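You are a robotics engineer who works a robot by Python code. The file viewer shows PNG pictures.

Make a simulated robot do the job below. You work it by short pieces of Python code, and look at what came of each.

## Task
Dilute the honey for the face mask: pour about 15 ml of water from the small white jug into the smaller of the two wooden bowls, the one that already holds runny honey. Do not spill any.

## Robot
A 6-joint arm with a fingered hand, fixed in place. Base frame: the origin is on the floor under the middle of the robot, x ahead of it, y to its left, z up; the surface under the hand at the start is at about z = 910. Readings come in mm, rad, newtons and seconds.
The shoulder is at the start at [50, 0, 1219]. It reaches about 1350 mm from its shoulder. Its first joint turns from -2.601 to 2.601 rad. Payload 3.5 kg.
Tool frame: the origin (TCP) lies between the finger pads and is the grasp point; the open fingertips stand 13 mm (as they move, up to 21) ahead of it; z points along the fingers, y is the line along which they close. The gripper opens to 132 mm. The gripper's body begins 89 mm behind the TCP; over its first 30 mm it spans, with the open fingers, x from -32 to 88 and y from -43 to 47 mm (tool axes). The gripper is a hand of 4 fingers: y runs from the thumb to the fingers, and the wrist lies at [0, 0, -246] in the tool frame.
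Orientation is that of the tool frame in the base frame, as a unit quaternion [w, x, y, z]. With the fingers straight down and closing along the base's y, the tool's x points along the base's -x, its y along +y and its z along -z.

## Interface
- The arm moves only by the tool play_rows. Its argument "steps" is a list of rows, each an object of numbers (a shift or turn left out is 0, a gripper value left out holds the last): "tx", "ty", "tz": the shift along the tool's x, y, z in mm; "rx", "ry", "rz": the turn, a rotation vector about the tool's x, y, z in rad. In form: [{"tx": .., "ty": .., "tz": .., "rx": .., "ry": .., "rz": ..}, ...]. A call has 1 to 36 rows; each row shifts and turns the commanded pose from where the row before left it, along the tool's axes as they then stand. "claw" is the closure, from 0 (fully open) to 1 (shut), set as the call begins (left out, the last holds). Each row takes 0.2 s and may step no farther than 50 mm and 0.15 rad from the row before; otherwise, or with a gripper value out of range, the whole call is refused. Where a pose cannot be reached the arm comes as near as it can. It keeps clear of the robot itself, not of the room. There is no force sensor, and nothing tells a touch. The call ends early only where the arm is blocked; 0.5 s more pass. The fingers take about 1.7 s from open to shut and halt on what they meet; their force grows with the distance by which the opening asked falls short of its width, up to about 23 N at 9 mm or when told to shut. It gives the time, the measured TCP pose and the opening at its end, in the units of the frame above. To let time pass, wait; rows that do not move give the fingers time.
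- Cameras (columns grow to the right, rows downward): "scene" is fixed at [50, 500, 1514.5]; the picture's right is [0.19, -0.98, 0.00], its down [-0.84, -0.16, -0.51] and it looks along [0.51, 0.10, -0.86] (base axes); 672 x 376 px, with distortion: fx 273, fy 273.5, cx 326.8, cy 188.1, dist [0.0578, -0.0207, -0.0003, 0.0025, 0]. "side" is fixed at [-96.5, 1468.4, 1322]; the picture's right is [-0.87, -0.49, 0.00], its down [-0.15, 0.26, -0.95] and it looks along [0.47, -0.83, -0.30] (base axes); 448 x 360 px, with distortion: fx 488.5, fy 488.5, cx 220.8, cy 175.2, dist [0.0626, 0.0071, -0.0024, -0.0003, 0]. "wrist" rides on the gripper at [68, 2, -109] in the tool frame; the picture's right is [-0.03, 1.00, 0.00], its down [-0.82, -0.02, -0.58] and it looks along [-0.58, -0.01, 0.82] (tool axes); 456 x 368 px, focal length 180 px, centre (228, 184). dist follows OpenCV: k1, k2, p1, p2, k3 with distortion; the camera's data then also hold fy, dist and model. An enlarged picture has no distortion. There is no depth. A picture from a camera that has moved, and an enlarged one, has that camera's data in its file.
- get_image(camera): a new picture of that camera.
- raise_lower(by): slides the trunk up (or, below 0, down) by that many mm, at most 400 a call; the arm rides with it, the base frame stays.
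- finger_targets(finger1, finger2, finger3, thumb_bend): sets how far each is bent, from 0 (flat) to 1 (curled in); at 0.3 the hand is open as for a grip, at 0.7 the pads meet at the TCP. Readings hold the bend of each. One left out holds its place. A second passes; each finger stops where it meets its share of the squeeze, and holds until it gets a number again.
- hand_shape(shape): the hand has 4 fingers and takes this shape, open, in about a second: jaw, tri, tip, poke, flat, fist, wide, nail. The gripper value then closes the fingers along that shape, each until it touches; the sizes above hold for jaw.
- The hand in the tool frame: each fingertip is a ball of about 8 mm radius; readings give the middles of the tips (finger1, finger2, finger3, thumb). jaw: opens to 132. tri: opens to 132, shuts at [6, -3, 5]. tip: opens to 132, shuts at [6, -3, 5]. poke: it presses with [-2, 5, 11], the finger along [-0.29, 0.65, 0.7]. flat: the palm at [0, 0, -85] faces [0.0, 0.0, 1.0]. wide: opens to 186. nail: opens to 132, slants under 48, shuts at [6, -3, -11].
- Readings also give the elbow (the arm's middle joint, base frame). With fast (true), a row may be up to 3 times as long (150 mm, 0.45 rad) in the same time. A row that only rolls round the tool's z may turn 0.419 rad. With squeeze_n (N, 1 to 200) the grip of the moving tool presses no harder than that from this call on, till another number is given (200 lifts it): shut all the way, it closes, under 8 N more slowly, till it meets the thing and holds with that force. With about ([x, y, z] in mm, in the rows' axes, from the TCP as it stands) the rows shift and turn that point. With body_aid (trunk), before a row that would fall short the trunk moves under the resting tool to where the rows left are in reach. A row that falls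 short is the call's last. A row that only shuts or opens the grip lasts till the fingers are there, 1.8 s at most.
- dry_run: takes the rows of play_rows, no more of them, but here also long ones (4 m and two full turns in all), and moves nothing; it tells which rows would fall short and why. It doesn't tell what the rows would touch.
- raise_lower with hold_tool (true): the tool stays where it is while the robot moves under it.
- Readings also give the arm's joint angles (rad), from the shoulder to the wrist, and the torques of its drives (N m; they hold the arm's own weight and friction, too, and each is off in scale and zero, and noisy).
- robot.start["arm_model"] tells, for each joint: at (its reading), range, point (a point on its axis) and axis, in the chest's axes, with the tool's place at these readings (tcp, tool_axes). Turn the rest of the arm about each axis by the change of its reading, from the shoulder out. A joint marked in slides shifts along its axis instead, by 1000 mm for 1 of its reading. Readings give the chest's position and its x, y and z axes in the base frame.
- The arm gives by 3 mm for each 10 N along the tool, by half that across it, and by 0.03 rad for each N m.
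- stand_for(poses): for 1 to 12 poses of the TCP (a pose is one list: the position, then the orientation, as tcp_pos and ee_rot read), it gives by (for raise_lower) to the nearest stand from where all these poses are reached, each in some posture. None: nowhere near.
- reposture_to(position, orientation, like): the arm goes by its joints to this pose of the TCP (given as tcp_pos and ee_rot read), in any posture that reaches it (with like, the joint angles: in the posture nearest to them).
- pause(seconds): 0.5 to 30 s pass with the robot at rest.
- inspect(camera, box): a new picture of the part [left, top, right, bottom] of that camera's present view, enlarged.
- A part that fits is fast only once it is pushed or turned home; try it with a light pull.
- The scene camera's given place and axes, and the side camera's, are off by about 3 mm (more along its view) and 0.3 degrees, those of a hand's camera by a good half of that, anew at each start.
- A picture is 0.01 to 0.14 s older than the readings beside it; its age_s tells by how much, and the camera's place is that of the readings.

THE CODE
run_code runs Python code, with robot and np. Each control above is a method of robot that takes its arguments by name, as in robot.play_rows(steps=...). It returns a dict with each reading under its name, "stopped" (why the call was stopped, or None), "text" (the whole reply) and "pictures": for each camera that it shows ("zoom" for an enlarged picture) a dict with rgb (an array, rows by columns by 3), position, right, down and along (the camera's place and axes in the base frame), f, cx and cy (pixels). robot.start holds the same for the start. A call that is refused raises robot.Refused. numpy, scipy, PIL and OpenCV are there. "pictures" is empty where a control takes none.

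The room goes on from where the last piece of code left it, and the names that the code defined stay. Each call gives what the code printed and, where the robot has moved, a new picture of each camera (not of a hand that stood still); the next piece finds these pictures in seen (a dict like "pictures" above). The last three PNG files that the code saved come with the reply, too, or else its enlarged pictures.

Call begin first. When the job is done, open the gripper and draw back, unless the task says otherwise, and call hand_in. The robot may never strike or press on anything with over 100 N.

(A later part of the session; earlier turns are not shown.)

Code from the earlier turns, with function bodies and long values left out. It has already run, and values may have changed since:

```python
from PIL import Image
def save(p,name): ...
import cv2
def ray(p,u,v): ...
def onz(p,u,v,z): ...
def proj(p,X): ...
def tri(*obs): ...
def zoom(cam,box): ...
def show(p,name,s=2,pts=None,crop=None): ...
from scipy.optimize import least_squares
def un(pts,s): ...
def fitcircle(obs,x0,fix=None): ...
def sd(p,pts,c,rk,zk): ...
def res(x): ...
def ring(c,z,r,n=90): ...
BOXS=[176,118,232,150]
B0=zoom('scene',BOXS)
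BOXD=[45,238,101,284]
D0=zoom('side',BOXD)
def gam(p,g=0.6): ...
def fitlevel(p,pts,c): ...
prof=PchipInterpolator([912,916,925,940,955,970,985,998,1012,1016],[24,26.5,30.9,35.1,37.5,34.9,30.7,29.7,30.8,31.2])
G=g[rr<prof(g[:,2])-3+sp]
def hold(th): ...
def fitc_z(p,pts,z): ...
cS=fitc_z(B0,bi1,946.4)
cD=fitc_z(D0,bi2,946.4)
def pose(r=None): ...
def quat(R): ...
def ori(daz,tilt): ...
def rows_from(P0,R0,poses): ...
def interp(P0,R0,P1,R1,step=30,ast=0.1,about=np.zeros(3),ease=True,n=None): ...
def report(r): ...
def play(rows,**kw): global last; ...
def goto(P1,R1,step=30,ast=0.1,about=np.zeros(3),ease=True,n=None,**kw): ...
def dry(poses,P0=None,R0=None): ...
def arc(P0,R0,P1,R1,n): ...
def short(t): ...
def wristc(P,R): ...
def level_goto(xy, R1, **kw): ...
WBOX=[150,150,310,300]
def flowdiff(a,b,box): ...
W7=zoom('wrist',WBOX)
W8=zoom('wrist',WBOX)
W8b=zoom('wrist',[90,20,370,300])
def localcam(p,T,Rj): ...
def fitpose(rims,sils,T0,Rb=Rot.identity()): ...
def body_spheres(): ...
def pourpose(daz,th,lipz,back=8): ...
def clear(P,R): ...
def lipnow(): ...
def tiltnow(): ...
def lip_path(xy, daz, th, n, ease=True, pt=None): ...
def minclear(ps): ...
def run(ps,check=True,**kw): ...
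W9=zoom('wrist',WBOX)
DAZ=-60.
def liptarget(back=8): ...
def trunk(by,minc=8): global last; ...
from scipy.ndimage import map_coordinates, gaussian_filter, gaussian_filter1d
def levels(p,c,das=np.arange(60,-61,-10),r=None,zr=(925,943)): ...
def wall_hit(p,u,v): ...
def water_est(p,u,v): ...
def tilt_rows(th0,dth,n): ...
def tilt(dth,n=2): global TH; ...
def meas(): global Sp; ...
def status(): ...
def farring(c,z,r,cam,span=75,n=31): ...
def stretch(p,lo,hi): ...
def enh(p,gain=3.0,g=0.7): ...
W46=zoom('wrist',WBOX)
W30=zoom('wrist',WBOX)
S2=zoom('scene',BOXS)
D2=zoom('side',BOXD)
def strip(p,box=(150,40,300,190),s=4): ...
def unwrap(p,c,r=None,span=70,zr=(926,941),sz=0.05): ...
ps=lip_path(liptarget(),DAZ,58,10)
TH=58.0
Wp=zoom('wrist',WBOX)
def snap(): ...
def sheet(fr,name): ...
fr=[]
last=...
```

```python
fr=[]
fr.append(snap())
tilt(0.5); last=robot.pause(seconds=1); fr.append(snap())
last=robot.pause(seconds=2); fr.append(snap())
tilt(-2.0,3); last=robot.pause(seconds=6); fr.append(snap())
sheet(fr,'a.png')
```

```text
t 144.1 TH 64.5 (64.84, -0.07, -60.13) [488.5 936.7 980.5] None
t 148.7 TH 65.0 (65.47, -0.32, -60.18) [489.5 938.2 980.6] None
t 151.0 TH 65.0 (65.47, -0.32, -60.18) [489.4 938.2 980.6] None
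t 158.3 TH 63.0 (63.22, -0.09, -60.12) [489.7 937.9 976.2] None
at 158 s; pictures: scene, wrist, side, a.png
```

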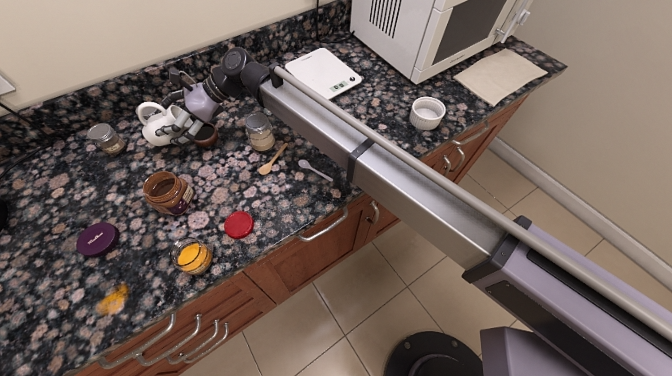

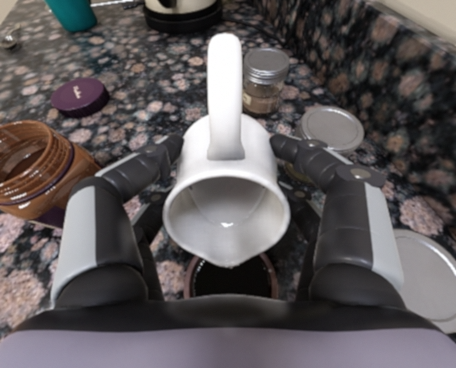

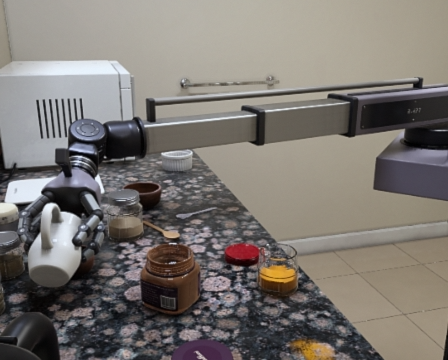

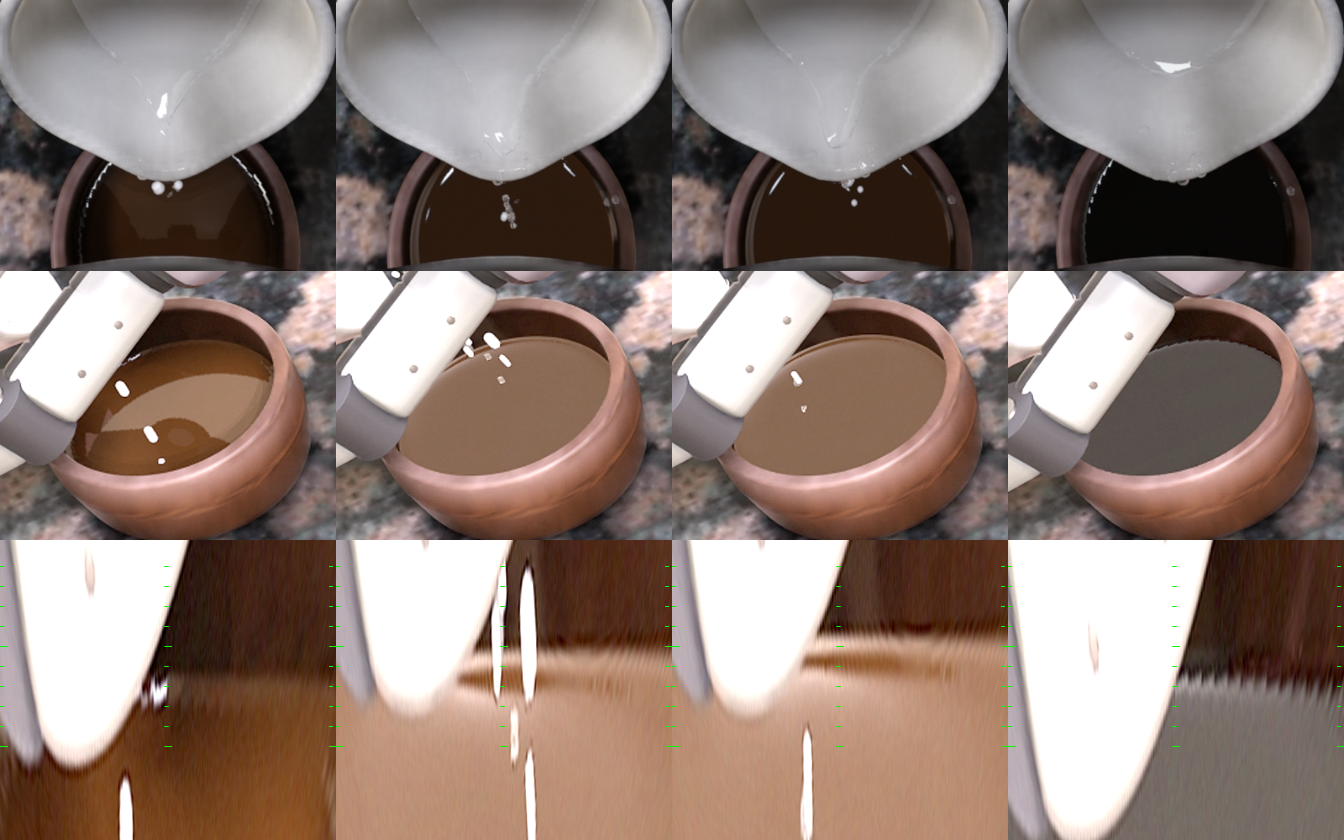

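```python
trunk(25)
tilt(-5,6)
trunk(30)
ps=lip_path(liptarget(),DAZ,50,10); print(minclear(ps)); run(ps)
trunk(float(1300-last['chest position'][2]))
ps=lip_path(liptarget(),DAZ,30,18); print(minclear(ps)); run(ps); last=robot.pause(seconds=4)
W30b=zoom('wrist',WBOX); t30b=tiltnow()
S3=zoom('scene',BOXS); D3=zoom('side',BOXD)
last=robot.pause(seconds=5)
S4=zoom('scene',BOXS); D4=zoom('side',BOXD)
show(enh(S4,2.0),'b.png',1.5); show(enh(D4,2.0),'c.png',2)
Image.fromarray(np.vstack([np.hstack([unwrap(S3,cS[0]),unwrap(S4,cS[0])]),np.hstack([unwrap(D3,cD[0]),unwrap(D4,cD[0])])])).save('a.png')
```

```text
t 159.3 pos [458.7, 992.2, 1011.8] q [-0.454, 0.427, 0.737, 0.262] w 54.9 stop None j [-0.995, 0.0, 0.234, 0.239, 1.058, -1.15, 0.227] chest 1122.6
   lip [ 489.1  938.7 1000.9] (63.22, -0.09, -60.12) {'honey': 77, 'multani': 48, 'amla': 21, 'neem': 36, 'j3': 91, 'big': 141, 'bowl': 17, 'top': 29}
t 161.9 pos [458.8, 990.5, 1022.1] q [-0.422, 0.438, 0.756, 0.243] w 54.9 stop None j [-1.005, 0.0, 0.237, 0.243, 0.962, -1.164, 0.271] chest 1153.5
   lip [ 489.6  936.4 1016.5] (58.27, -0.13, -60.1) {'honey': 78, 'multani': 74, 'amla': 26, 'neem': 37, 'j3': 92, 'big': 167, 'bowl': 23, 'top': 34}
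{'honey': 78, 'multani': 92, 'amla': 29, 'neem': 36, 'j3': 93, 'big': 187, 'bowl': 21, 'top': 28}
t 164.5 pos [458.7, 992.8, 994.5] q [-0.368, 0.454, 0.783, 0.211] w 54.9 stop None j [-1.025, 0.0, 0.243, 0.248, 0.812, -1.194, 0.342] chest 1153.5
   lip [489.6 938.5 997.7] tilt,side,az (50.22, -0.21, -60.11)
t 166.8 pos [459.2, 992.9, 1140.6] q [-0.367, 0.454, 0.784, 0.211] w 54.9 stop None j [-1.025, 0.0, 0.243, 0.248, 0.808, -1.194, 0.34] chest 1299.6
   lip [ 490.1  938.7 1143.9] (50.09, -0.14, -60.08) {'honey': 78, 'multani': 94, 'amla': 30, 'neem': 36, 'j3': 92, 'big': 201, 'bowl': 22, 'top': 30}
{'honey': 114, 'multani': 172, 'amla': 98, 'neem': 74, 'j3': 128, 'big': 324, 'bowl': 87, 'top': 115}
t 170.9 pos [461.7, 988.6, 1086.0] q [-0.226, 0.483, 0.836, 0.131] w 54.9 stop None j [-1.077, 0.0, 0.257, 0.262, 0.459, -1.302, 0.492] chest 1299.9
   lip [ 490.2  938.5 1110.3] tilt,side,az (30.28, 0.04, -60.05)
at 180 s; pictures: scene, wrist, side, b.png, c.png, a.png
```

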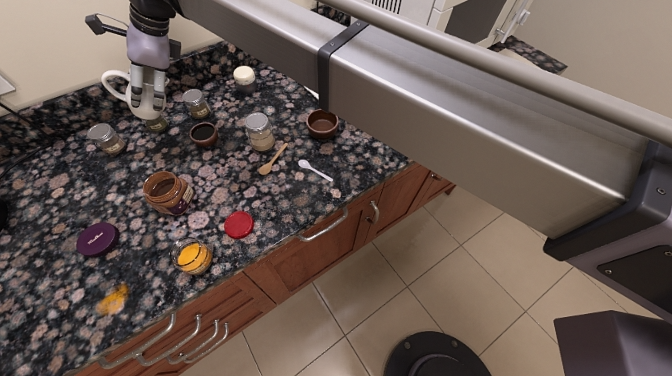

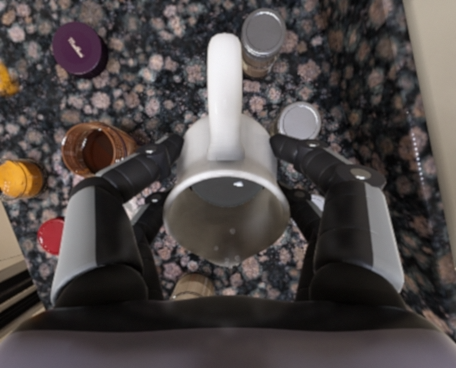

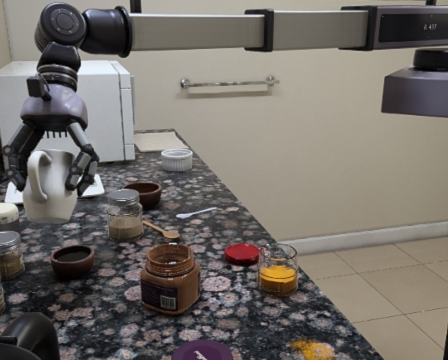

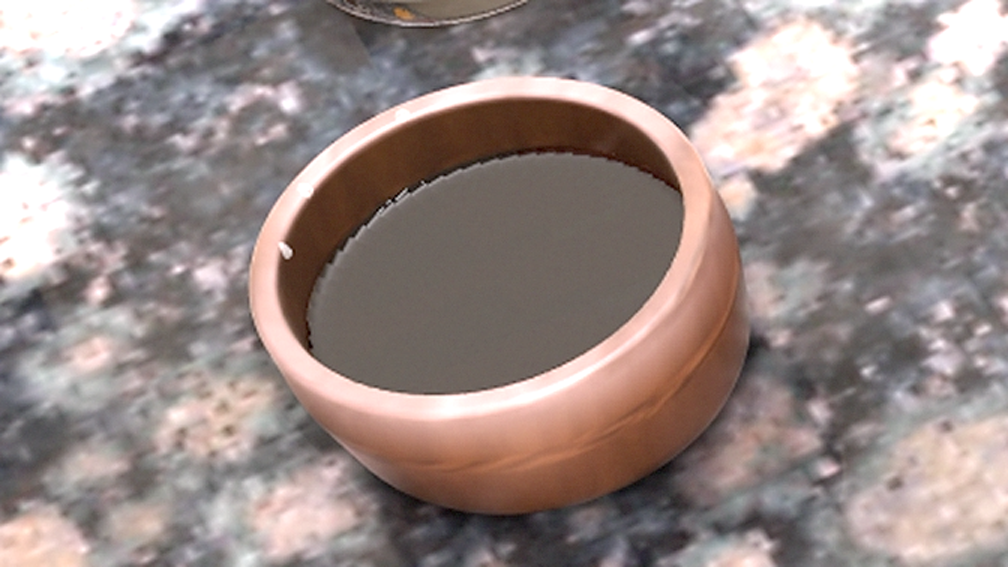

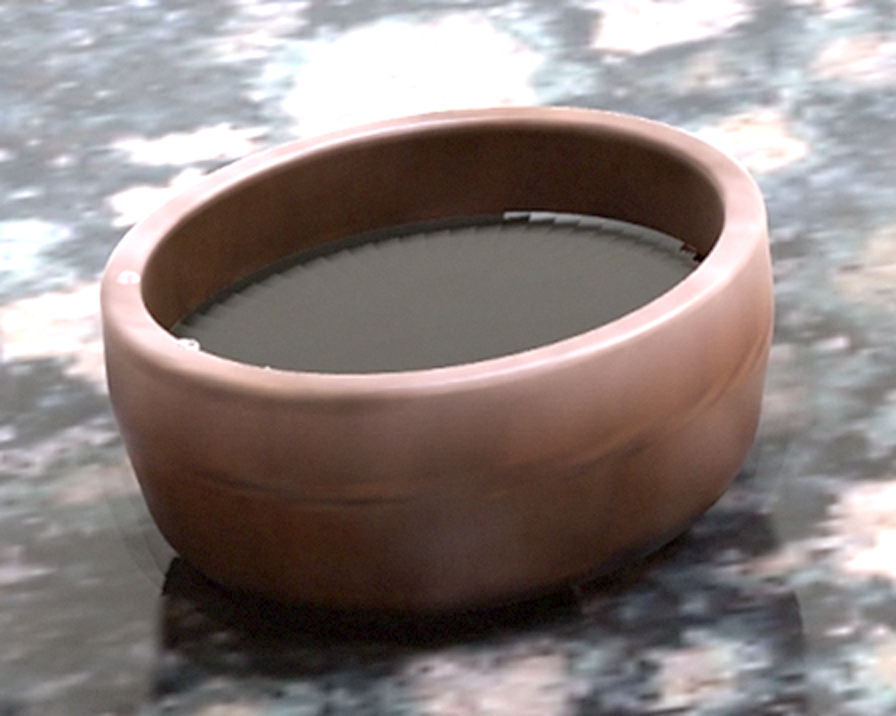

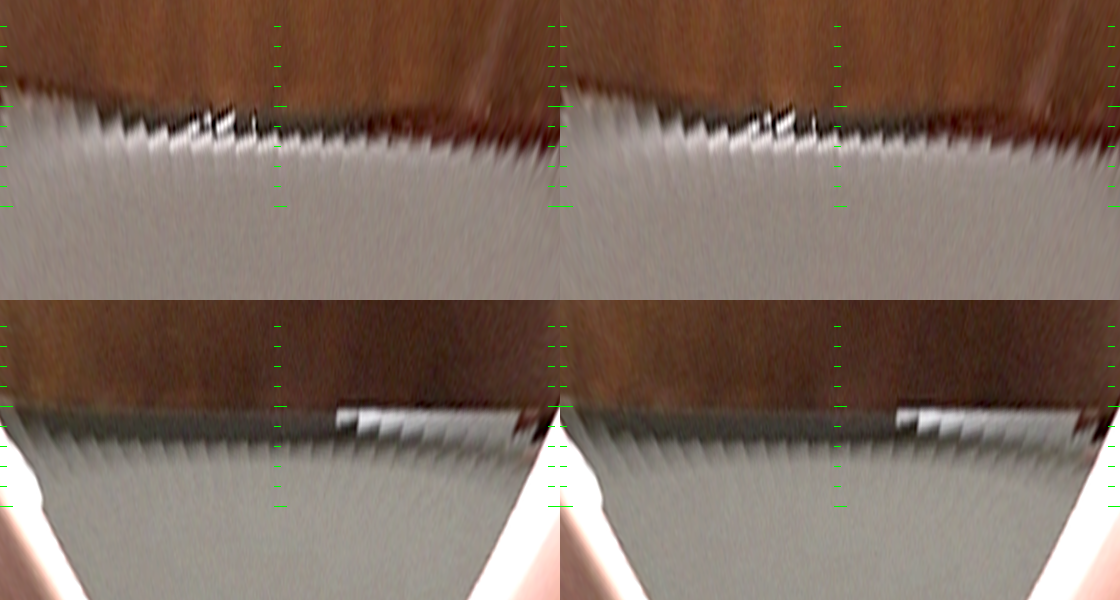

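```python
ps=lip_path(liptarget()+[0,0],DAZ,0,24); print(minclear(ps)); run(ps); last=robot.pause(seconds=5)
W0b=zoom('wrist',WBOX); W0bb=zoom('wrist',[90,20,370,300]); t0b=tiltnow()
def edge_row(p,c0,c1,r0,r1,mode='lum',sign=0):
    a=p['rgb'][:,c0:c1].astype(float).mean(1); s=a.sum(1) if mode=='lum' else a[:,2]-a[:,0]
    d=gaussian_filter1d(s,1.2,order=1); d=np.abs(d) if sign==0 else d*sign
    i=r0+np.argmax(d[r0:r1]); return round(i+0.5*(d[i-1]-d[i+1])/(d[i-1]-2*d[i]+d[i+1]),2)
for n,p in (('W7',W7),('W8',W8),('W0b',W0b),('W9',W9),('W30',W30),('W30b',W30b)):
    print(n,'attach',edge_row(p,205,235,18,36),'rim',edge_row(p,212,232,62,74),'water',edge_row(p,212,232,100,170,'br',-1),'spout',edge_row(p,216,228,280,296))
print('handle',edge_row(W8b,212,228,10,30),edge_row(W0bb,212,228,10,30))
Image.fromarray(np.vstack([np.hstack([strip(W8,(150,10,300,140)),strip(W0b,(150,10,300,140))])])).save('a.png')
Image.fromarray(np.hstack([strip(W9),strip(W30b)])).save('b.png')
Image.fromarray(np.hstack([W8['rgb'],W0b['rgb']])).save('c.png')
```

```text
{'honey': 101, 'multani': 138, 'amla': 65, 'neem': 62, 'j3': 126, 'big': 300, 'bowl': 50, 'top': 85}
t 184.8 pos [472.8, 970.9, 1053.3] q [-0.001, 0.502, 0.865, -0.001] w 54.9 stop None j [-1.161, 0.0, 0.286, 0.291, 0.0, -1.571, 0.641] chest 1299.6
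   lip [ 491.3  938.2 1103.3] tilt,side,az (0.04, -0.16, -60.26)
W7 attach 28.03 rim 67.59 water 117.79 spout 289.09
W8 attach 28.17 rim 67.71 water 118.27 spout 289.14
W0b attach 31.57 rim 65.03 water 110.16 spout 285.64
W9 attach 27.94 rim 68.44 water 146.06 spout 289.07
W30 attach 25.76 rim 65.78 water 142.19 spout 287.64
W30b attach 24.73 rim 64.32 water 139.02 spout 286.44
handle 18.0 17.03
at 190 s; pictures: scene, wrist, side, a.png, b.png, c.png
```

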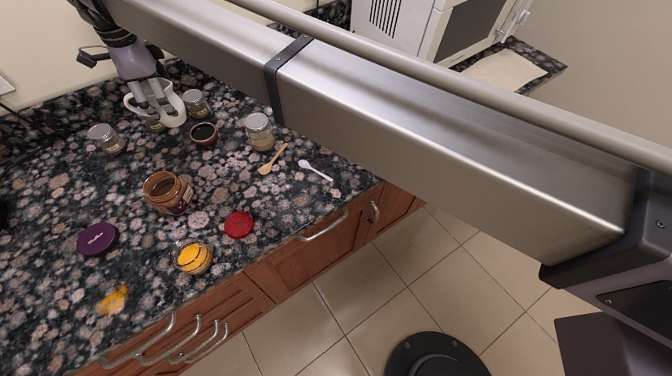

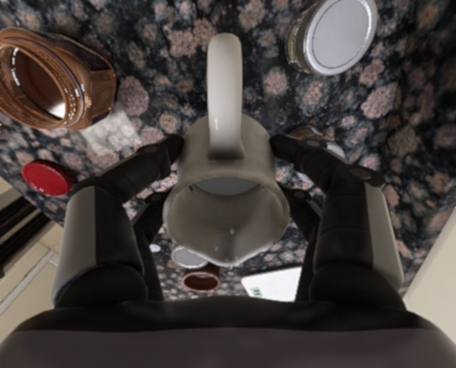

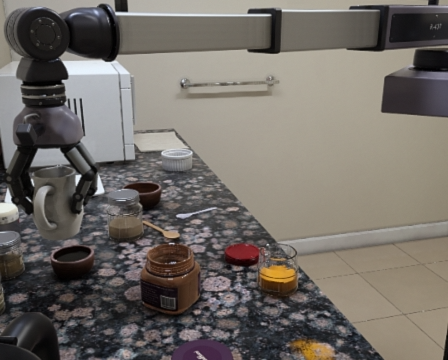

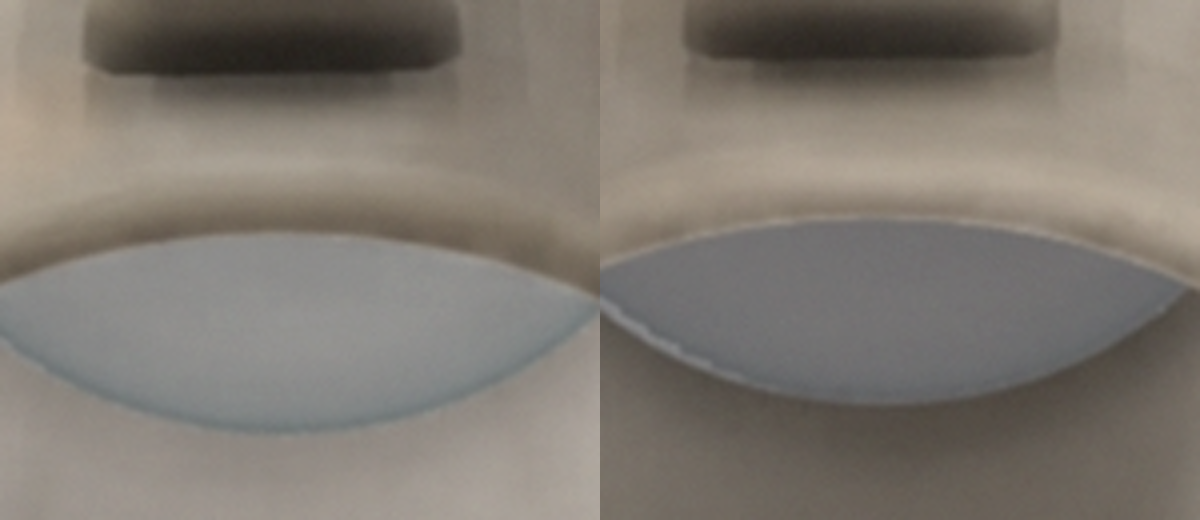

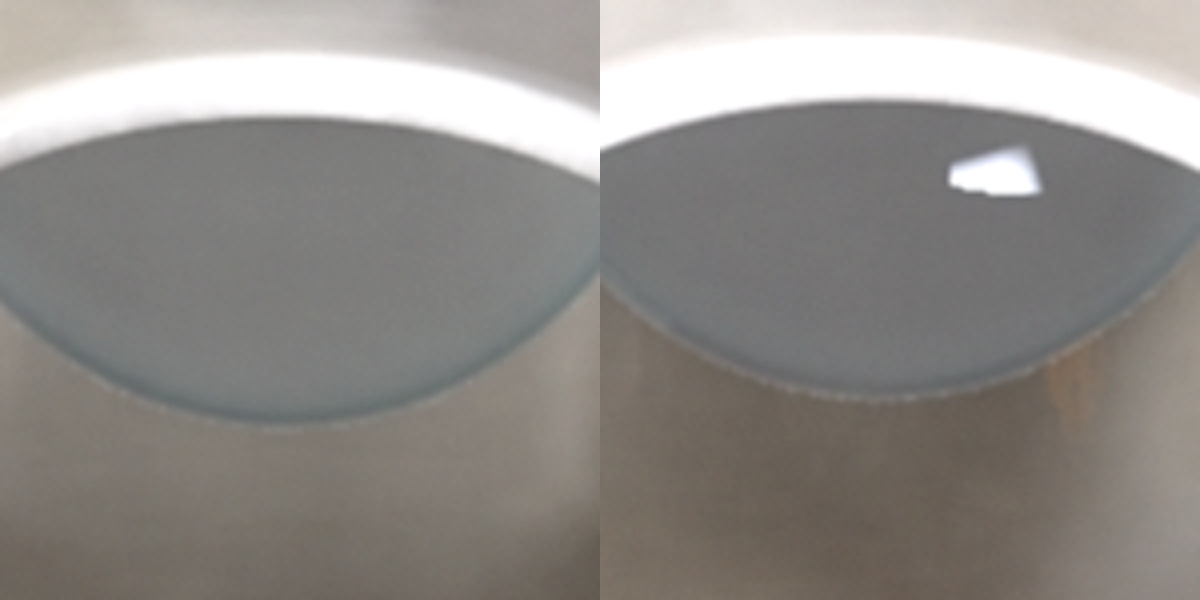

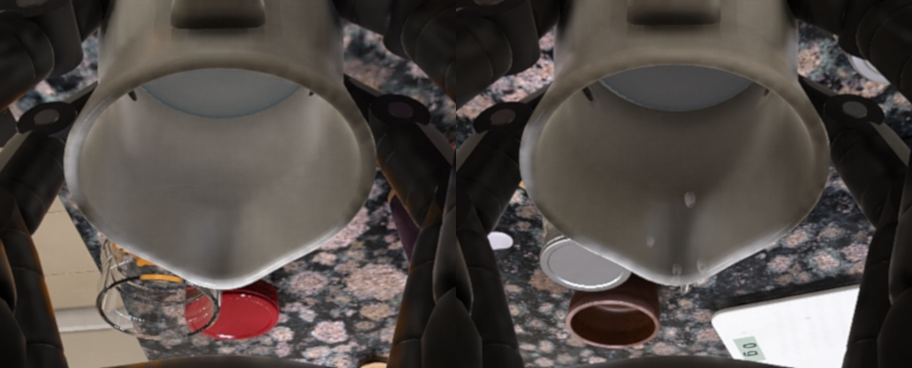

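```python
P,R=pose()
co=R.inv().apply(np.array(W0b['position'])-P); cd=R.inv().apply(W0b['down']); ca=R.inv().apply(W0b['along'])
def row_of(X,p=W0b):
    X=np.array([X[0],0,X[1]])-co; return p['f']*(X@cd)/(X@ca)+p['cy']
feat=dict(attach=(37.0,-40.),rim=(27.5,-48.5),spout=(-38.,-48.5),handle=(68,-22))
print({k:round(row_of(v),1) for k,v in feat.items()})
def mv(X,q):
    c,s=np.cos(q[2]),np.sin(q[2]); x,z=X[0],X[1]-5; return (c*x-s*z+q[0], s*x+c*z+5+q[1])   # q[2]>0: top moves to +x (towards upright)
def solveq(d):
    return least_squares(lambda q:[row_of(mv(feat[k],q))-row_of(feat[k])-v for k,v in d.items()]+[0.5*q[0]],[0,0,0],x_scale=[1,1,.02]).x
sc=W0b['f']/W8b['f']
Q={'ref':np.zeros(3),'W30':solveq(dict(attach=-2.2,rim=-2.66,spout=-1.43)),'W30b':solveq(dict(attach=-3.2,rim=-4.1,spout=-2.63,handle=-1.0*sc)),'W0b':solveq(dict(attach=-3.75,rim=-3.75,spout=-3.3,handle=-1.0*sc))}
print({k:(v[:2].round(2),round(np.degrees(v[2]),2)) for k,v in Q.items()})
rngj=np.random.default_rng(0); Gj=G+rngj.uniform(-.5,.5,G.shape)
def vol(row,th,q):
    zz=np.arange(930,1000,0.02); rr=prof(zz)-3
    rows=np.array([row_of(mv((-0.7-r,-48.5+1015-z),q)) for z,r in zip(zz,rr)]); i=np.argmin(abs(rows-row))
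    t=np.radians(th)-q[2]; h0=zz[i]*np.cos(t)-rr[i]*np.sin(t); h=Gj[:,2]*np.cos(t)-Gj[:,0]*np.sin(t)
    return round(zz[i],2),(h<h0).sum()/1e3
print('upright before',vol(118.0,0,Q['ref']),'after',vol(110.4,0,Q['W0b']),vol(110.4,0,Q['W30b']))
print('30 before',vol(146.06,29.9,Q['ref']),'mid',vol(142.19,30.3,Q['W30']),'after',vol(139.02,30.28,Q['W30b']))
```

```text
{'attach': np.float64(-5.7), 'rim': np.float64(68.4), 'spout': np.float64(284.8), 'handle': np.float64(-228.8)}
{'ref': (array([0., 0.]), np.float64(0.0)), 'W30': (array([-0.02,  0.42]), np.float64(0.22)), 'W30b': (array([0.16, 0.63]), np.float64(0.17)), 'W0b': (array([0.22, 0.75]), np.float64(0.07))}
upright before (np.float64(952.8), np.float64(105.108)) after (np.float64(949.8), np.float64(94.22)) (np.float64(949.56), np.float64(93.534))
30 before (np.float64(970.24), np.float64(102.887)) mid (np.float64(968.2), np.float64(94.793)) after (np.float64(966.7), np.float64(89.053))
at 190 s; pictures: none, as the robot has not moved
```

```python
ps=lip_path(liptarget(7),DAZ,30,22); print(minclear(ps)); run(ps)
trunk(-50)
ps=lip_path(liptarget(7),DAZ,46,16); print(minclear(ps)); run(ps)
trunk(-78)
ps=lip_path(liptarget(7),DAZ,54,12); run(ps)
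trunk(float(986-lipnow()[2]))
ps=lip_path(liptarget(7),DAZ,60,12); run(ps)
trunk(float(976-lipnow()[2]))
TH=60.0
tilt(3,8); last=robot.pause(seconds=1); print(tiltnow(),lipnow())
trunk(float(968-lipnow()[2]))
fr=[]
last=robot.pause(seconds=2); fr.append(snap())
tilt(1,3); last=robot.pause(seconds=1); fr.append(snap())
tilt(0.5); last=robot.pause(seconds=1); fr.append(snap())
sheet(fr,'a.png'); print(clear(*pose()))
```

```text
{'honey': 102, 'multani': 139, 'amla': 65, 'neem': 63, 'j3': 127, 'big': 301, 'bowl': 52, 'top': 87}
t 194.4 pos [462.1, 986.2, 1085.7] q [-0.219, 0.481, 0.839, 0.128] w 54.7 stop None j [-1.08, 0.0, 0.258, 0.262, 0.445, -1.307, 0.49] chest 1301.1
   lip [ 490.6  936.6 1110.9] tilt,side,az (29.39, 0.24, -59.71)
t 195.6 pos [460.6, 987.0, 1036.0] q [-0.22, 0.481, 0.839, 0.127] w 54.7 stop None j [-1.08, 0.0, 0.257, 0.262, 0.449, -1.307, 0.49] chest 1250.2
   lip [ 489.2  937.4 1061.1] (29.43, 0.08, -59.67) {'honey': 92, 'multani': 146, 'amla': 61, 'neem': 47, 'j3': 110, 'big': 306, 'bowl': 43, 'top': 65}
{'honey': 91, 'multani': 148, 'amla': 63, 'neem': 48, 'j3': 109, 'big': 286, 'bowl': 45, 'top': 66}
t 199.0 pos [461.1, 991.1, 1079.1] q [-0.338, 0.461, 0.796, 0.199] w 54.7 stop None j [-1.033, 0.0, 0.244, 0.25, 0.735, -1.204, 0.37] chest 1250.1
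   lip [ 491.6  937.1 1086.7] tilt,side,az (46.19, 0.3, -60.28)
t 200.4 pos [459.4, 991.2, 1002.6] q [-0.341, 0.462, 0.795, 0.198] w 54.7 stop None j [-1.033, 0.0, 0.244, 0.25, 0.738, -1.208, 0.372] chest 1172.2
   lip [ 489.9  937.1 1009.9] (46.42, -0.02, -60.32) {'honey': 80, 'multani': 104, 'amla': 35, 'neem': 36, 'j3': 96, 'big': 221, 'bowl': 24, 'top': 35}
t 203.1 pos [460.1, 991.4, 1025.1] q [-0.39, 0.444, 0.774, 0.226] w 54.7 stop None j [-1.014, 0.0, 0.241, 0.244, 0.874, -1.182, 0.302] chest 1173.2
   lip [ 491.3  937.2 1024.6] tilt,side,az (53.6, 0.2, -59.78)
t 204.2 pos [461.3, 989.6, 987.0] q [-0.389, 0.445, 0.775, 0.225] w 54.7 stop None j [-1.014, 0.0, 0.241, 0.244, 0.873, -1.183, 0.304] chest 1135.9
   lip [492.5 935.4 986.7] (53.39, 0.15, -59.8) {'honey': 77, 'multani': 80, 'amla': 23, 'neem': 34, 'j3': 93, 'big': 180, 'bowl': 16, 'top': 23}
t 207.1 pos [458.8, 991.9, 1012.1] q [-0.434, 0.432, 0.75, 0.25] w 54.7 stop None j [-1.002, 0.0, 0.237, 0.241, 0.998, -1.162, 0.251] chest 1133.4
   lip [ 489.7  938.1 1004.5] tilt,side,az (60.11, 0.0, -59.88)
t 208.2 pos [458.7, 992.1, 981.6] q [-0.435, 0.432, 0.749, 0.251] w 54.7 stop None j [-1.002, 0.0, 0.237, 0.241, 1.002, -1.162, 0.25] chest 1104.5
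   lip [489.5 938.3 973.8] (60.3, 0.01, -59.96) {'honey': 76, 'multani': 56, 'amla': 21, 'neem': 34, 'j3': 91, 'big': 151, 'bowl': 15, 'top': 24}
(63.22, 0.05, -59.9) [489.30526615 939.61785078 982.24537408]
t 212.1 pos [460.1, 990.7, 979.3] q [-0.453, 0.425, 0.739, 0.262] w 54.7 stop None j [-0.997, 0.0, 0.236, 0.241, 1.052, -1.155, 0.223] chest 1091.8
   lip [490.7 937.3 968.5] (63.09, 0.13, -59.88) {'honey': 75, 'multani': 40, 'amla': 20, 'neem': 33, 'j3': 89, 'big': 136, 'bowl': 13, 'top': 21}
t 214.2 TH 63.0 (63.09, 0.13, -59.88) [490.8 937.5 968.2] None
t 216.0 TH 64.0 (63.85, -0.02, -59.95) [491.  938.3 970.2] None
t 217.6 TH 64.5 (64.67, -0.13, -59.85) [490.  939.1 972.5] None
{'honey': 77, 'multani': 41, 'amla': 20, 'neem': 35, 'j3': 90, 'big': 134, 'bowl': 16, 'top': 28}
at 218 s; pictures: scene, wrist, side, a.png
```

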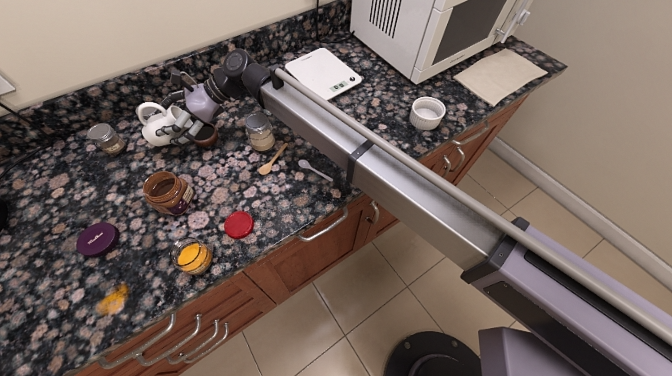

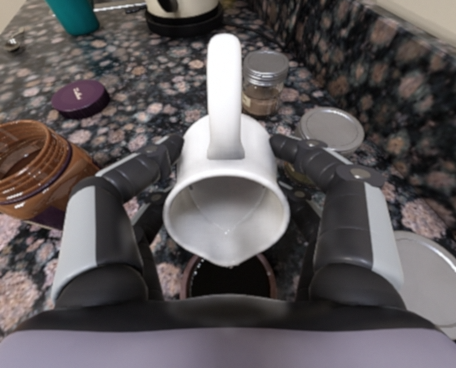

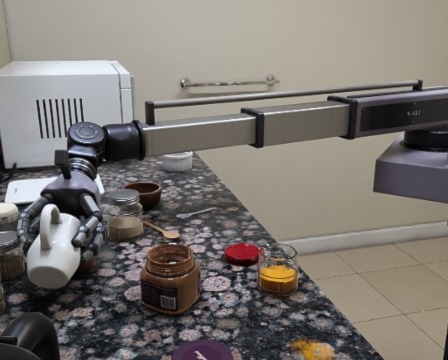

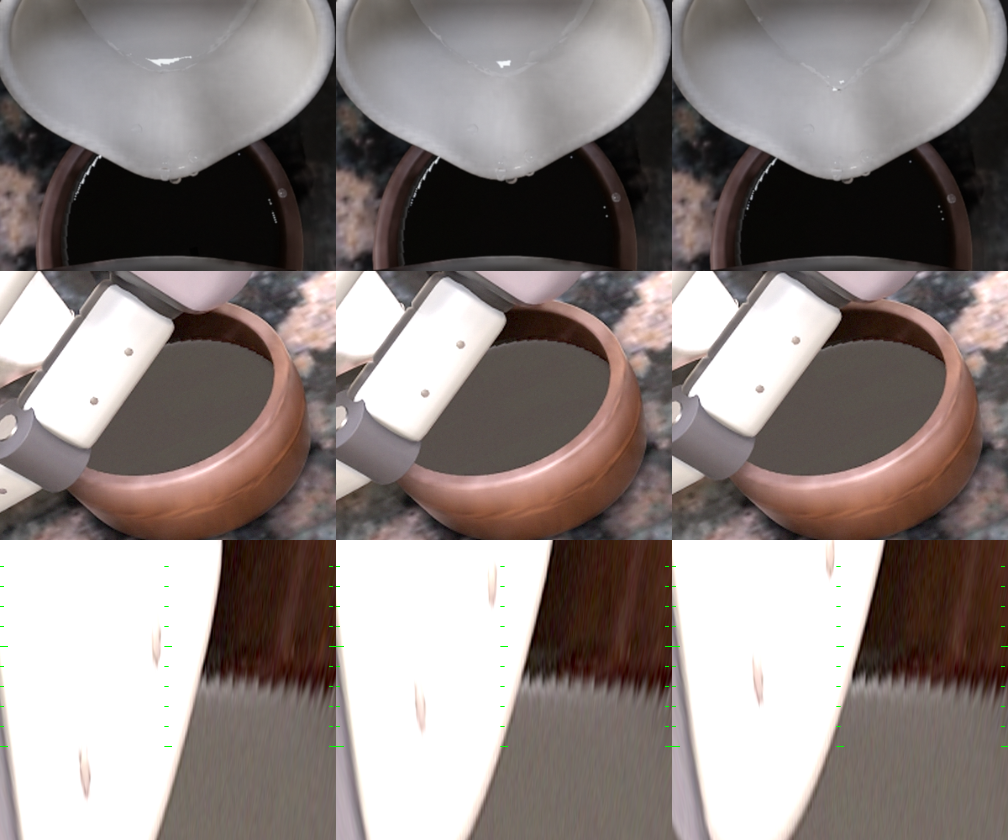

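```python
fr=[]
tilt(0.6); last=robot.pause(seconds=0.8); fr.append(snap())
tilt(0.4); last=robot.pause(seconds=0.8); fr.append(snap())
tilt(0.3); last=robot.pause(seconds=0.8); fr.append(snap())
sheet(fr,'a.png')
```

```text
t 219.2 TH 65.1 (65.21, -0.33, -59.92) [489.6 938.5 975.4] None
t 220.6 TH 65.5 (65.52, -0.18, -59.66) [491.1 938.  976.1] None
t 221.9 TH 65.8 (65.55, -0.05, -59.93) [490.7 937.8 976.6] None
at 222 s; pictures: scene, wrist, side, a.png
```

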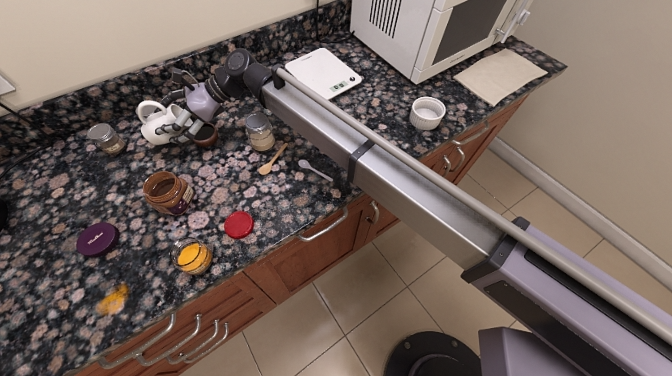

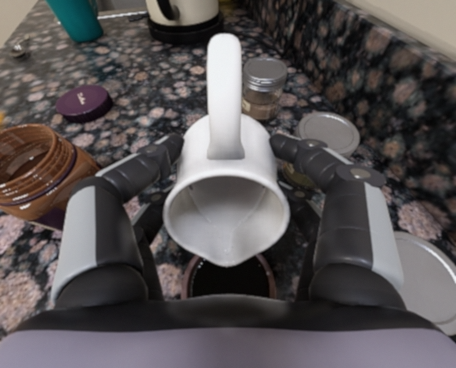

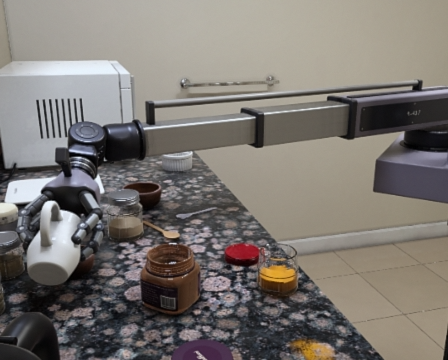

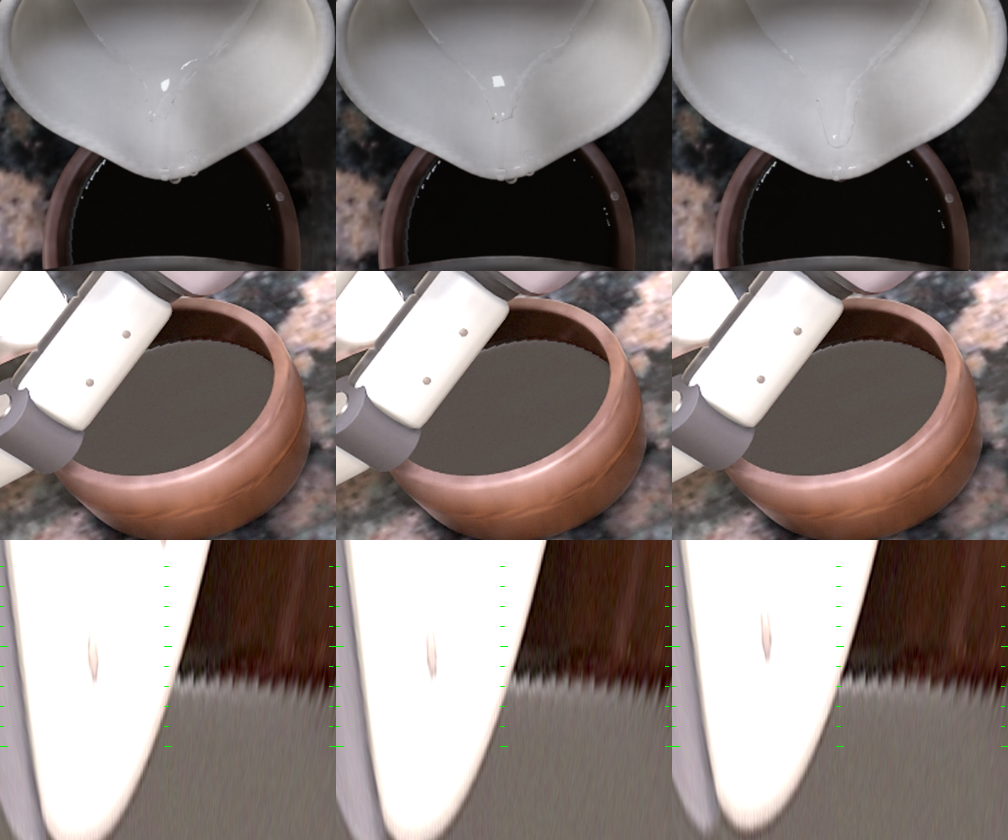

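```python
fr=[]
tilt(0.4); last=robot.pause(seconds=0.8); fr.append(snap())
last=robot.pause(seconds=1.4); fr.append(snap())
tilt(-1.8,3); fr.append(snap()); last=robot.pause(seconds=6); fr.append(snap())
sheet(fr,'a.png')
```

```text
t 223.4 TH 66.2 (66.15, -0.03, -59.84) [490.2 939.  977.3] None
t 225.0 TH 66.2 (66.15, -0.03, -59.84) [490.2 938.9 977.3] None
t 226.0 TH 64.4 (64.65, -0.34, -59.71) [488.8 937.6 973.7] None
t 232.2 TH 64.4 (64.65, -0.34, -59.71) [489.  937.5 973.6] None
at 232 s; pictures: scene, wrist, side, a.png
```

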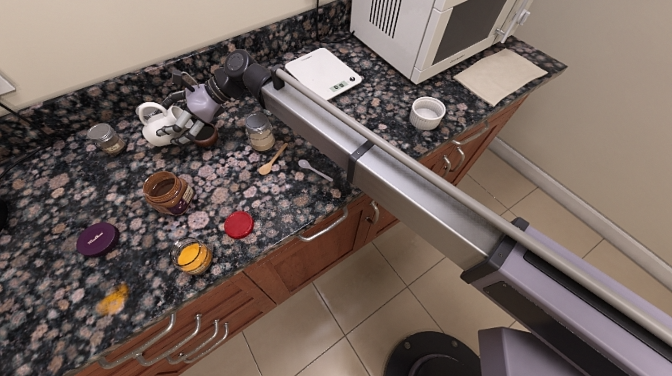

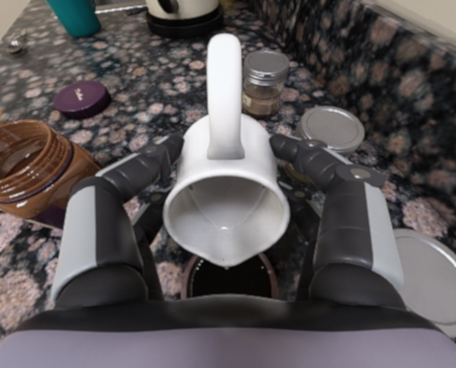

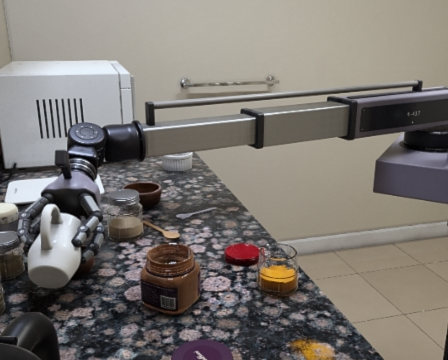

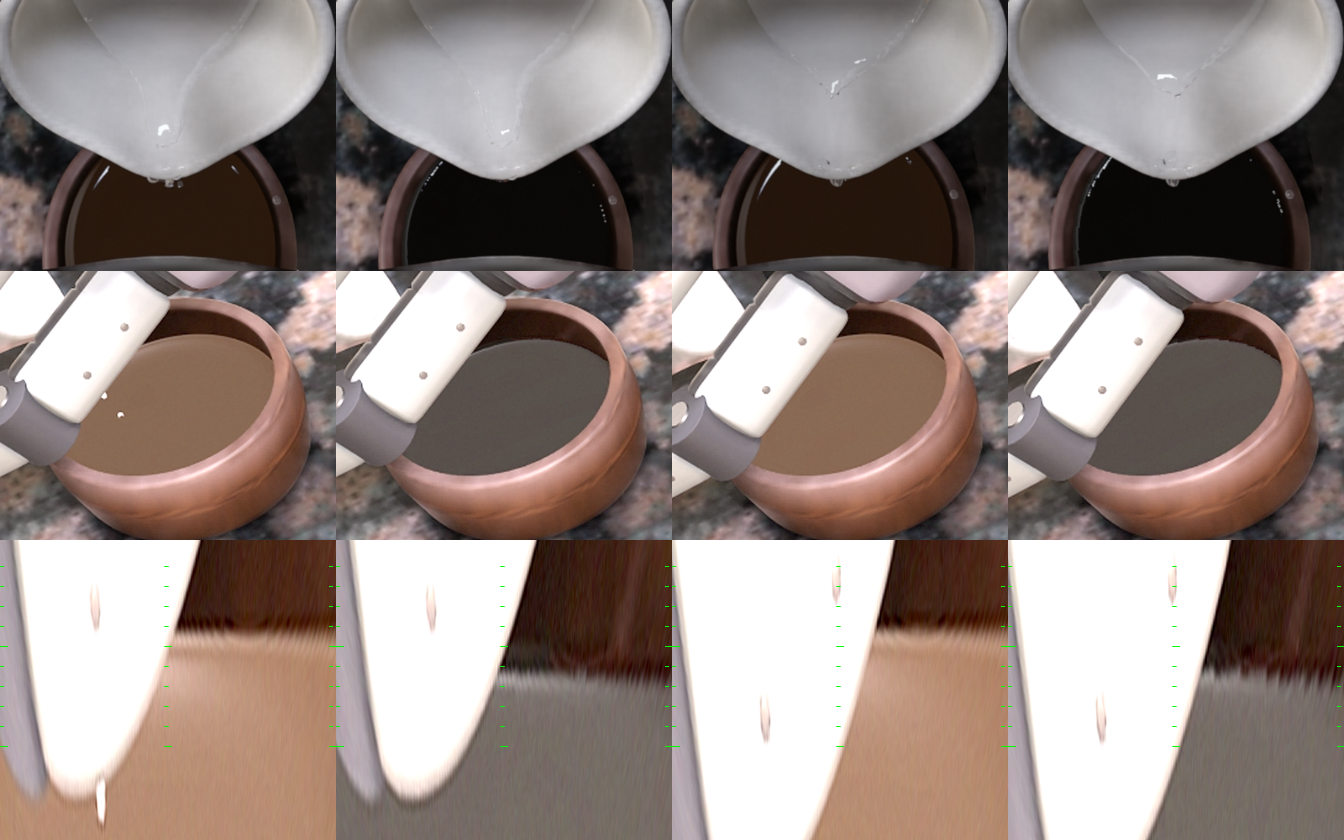

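```python
fr=[]
tilt(1.4,5); last=robot.pause(seconds=0.6)
tilt(0.6,3); last=robot.pause(seconds=0.8); fr.append(snap())
last=robot.pause(seconds=1.2); fr.append(snap())
tilt(-1.8,3); fr.append(snap()); last=robot.pause(seconds=6); fr.append(snap())
sheet(fr,'a.png')
```

```text
t 236.1 TH 66.4 (66.67, -0.14, -59.79) [490.1 938.5 979. ] None
t 237.5 TH 66.4 (66.67, -0.14, -59.79) [490.1 938.5 979. ] None
t 238.8 TH 64.60000000000001 (64.75, 0.01, -59.82) [489.3 938.5 972.9] None
t 245.0 TH 64.60000000000001 (64.75, 0.01, -59.82) [489.3 938.4 973.2] None
at 245 s; pictures: scene, wrist, side, a.png
```

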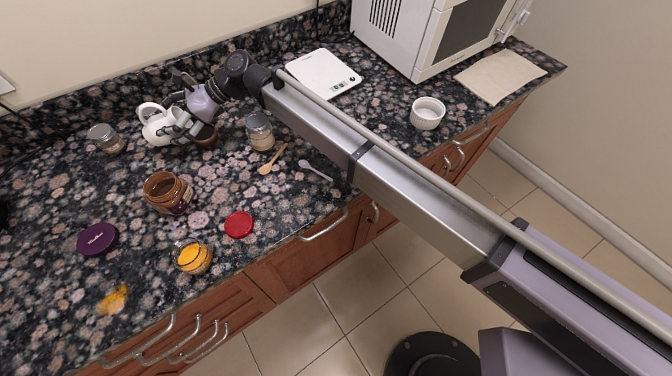

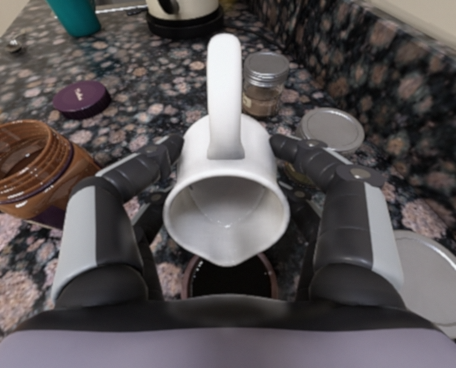

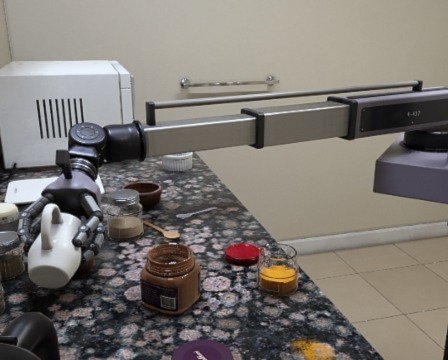

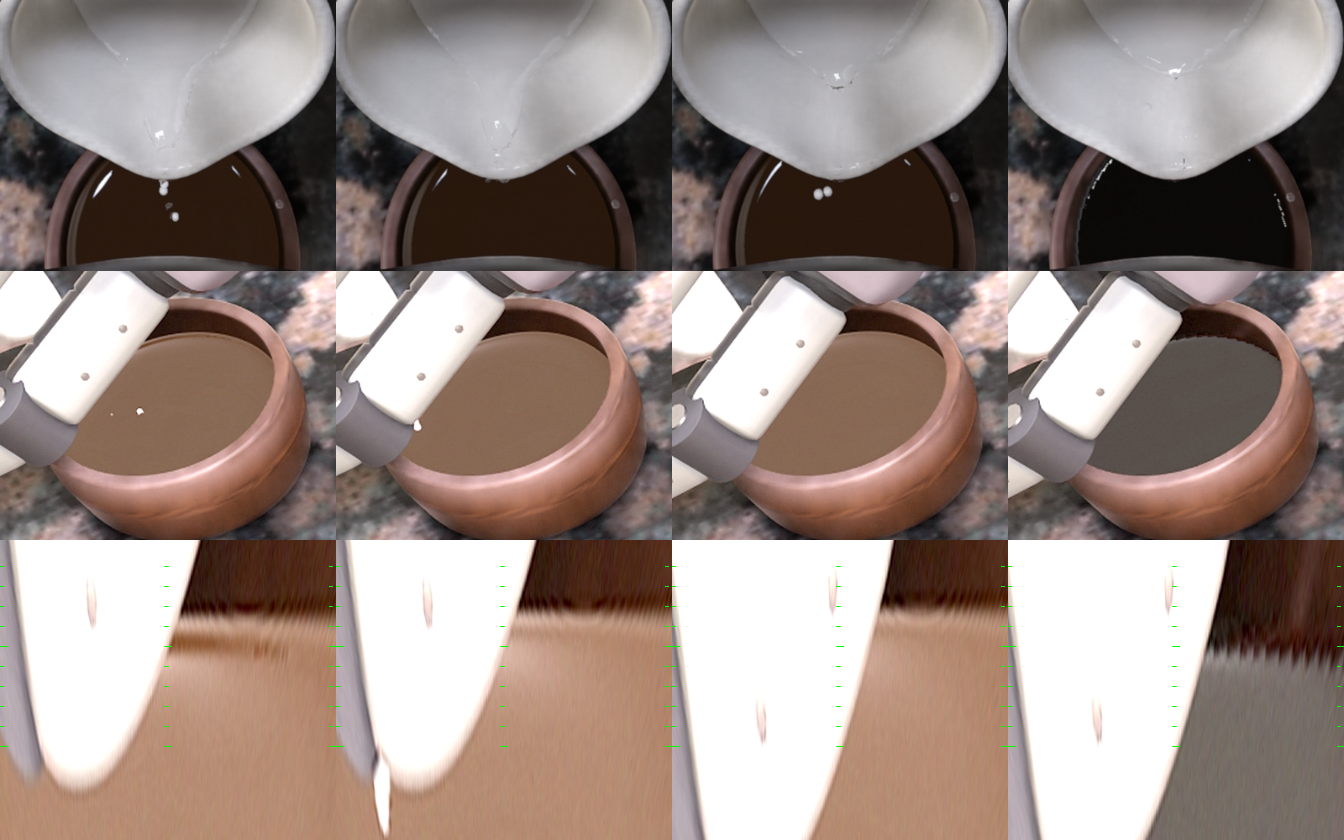

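```python
trunk(28)
tilt(-6,8)
trunk(32)
ps=lip_path(liptarget(),DAZ,50,10); print(minclear(ps)); run(ps)
trunk(float(1300-last['chest position'][2]))
ps=lip_path(liptarget(),DAZ,30,18); print(minclear(ps)); run(ps); last=robot.pause(seconds=4)
W30c=zoom('wrist',WBOX); t30c=tiltnow(); W30cc=zoom('wrist',[90,20,370,300])
S5=zoom('scene',BOXS); D5=zoom('side',BOXD)
show(enh(S5,1.6),'b.png',1.5); show(enh(D5,1.6),'c.png',2)
Image.fromarray(np.vstack([np.hstack([unwrap(S4,cS[0]),unwrap(S5,cS[0])]),np.hstack([unwrap(D4,cD[0]),unwrap(D5,cD[0])])])).save('a.png')
p=W30c; f_=(edge_row(p,205,235,16,30),edge_row(p,212,232,58,72),edge_row(p,212,232,100,170,'br',-1),edge_row(p,216,228,278,296),edge_row(W30cc,212,228,10,30)); print(f_,t30c)
q=solveq(dict(attach=f_[0]-27.94,rim=f_[1]-68.44,spout=f_[3]-289.07,handle=(f_[4]-18)*sc)); print(q, vol(146.06,29.9,Q['ref']),vol(f_[2],t30c[0],q))
```

```text
t 246.0 pos [458.9, 992.5, 1012.5] q [-0.465, 0.42, 0.732, 0.268] w 54.7 stop None j [-0.993, 0.0, 0.234, 0.239, 1.089, -1.152, 0.208] chest 1117.8
   lip [489.5 939.5 999.7] (64.91, 0.1, -59.76) {'honey': 76, 'multani': 41, 'amla': 21, 'neem': 36, 'j3': 91, 'big': 134, 'bowl': 17, 'top': 28}
t 249.1 pos [458.6, 992.9, 1024.6] q [-0.428, 0.435, 0.753, 0.244] w 54.3 stop None j [-1.004, 0.0, 0.237, 0.243, 0.979, -1.168, 0.262] chest 1150.5
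   lip [ 489.5  939.  1018.1] (59.07, -0.28, -59.87) {'honey': 76, 'multani': 67, 'amla': 24, 'neem': 36, 'j3': 90, 'big': 161, 'bowl': 21, 'top': 30}
{'honey': 77, 'multani': 92, 'amla': 29, 'neem': 36, 'j3': 92, 'big': 188, 'bowl': 20, 'top': 28}
t 251.4 pos [457.8, 990.4, 990.8] q [-0.365, 0.455, 0.784, 0.213] w 54.3 stop None j [-1.025, 0.0, 0.243, 0.246, 0.808, -1.19, 0.342] chest 1150.1
   lip [488.4 936.  994.2] tilt,side,az (49.99, 0.11, -60.31)
t 253.7 pos [459.1, 992.1, 1140.7] q [-0.365, 0.454, 0.785, 0.213] w 54.3 stop None j [-1.025, 0.0, 0.241, 0.246, 0.805, -1.189, 0.34] chest 1299.8
   lip [ 489.9  937.8 1144.1] (49.97, 0.17, -60.17) {'honey': 75, 'multani': 90, 'amla': 29, 'neem': 37, 'j3': 95, 'big': 197, 'bowl': 18, 'top': 26}
{'honey': 114, 'multani': 172, 'amla': 98, 'neem': 74, 'j3': 128, 'big': 324, 'bowl': 88, 'top': 115}
t 257.7 pos [461.9, 987.3, 1086.9] q [-0.223, 0.484, 0.836, 0.129] w 54.3 stop None j [-1.079, 0.0, 0.257, 0.262, 0.452, -1.302, 0.496] chest 1301.0
   lip [ 490.2  937.4 1111.6] tilt,side,az (29.87, -0.01, -60.13)
(np.float64(23.27), np.float64(62.46), np.float64(135.9), np.float64(284.04), np.float64(17.64)) (29.87, -0.01, -60.13)
[-0.03069717  1.39661284  0.00451467] (np.float64(970.24), np.float64(102.887)) (np.float64(965.26), np.float64(84.86))
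at 262 s; pictures: scene, wrist, side, b.png, c.png, a.png
```

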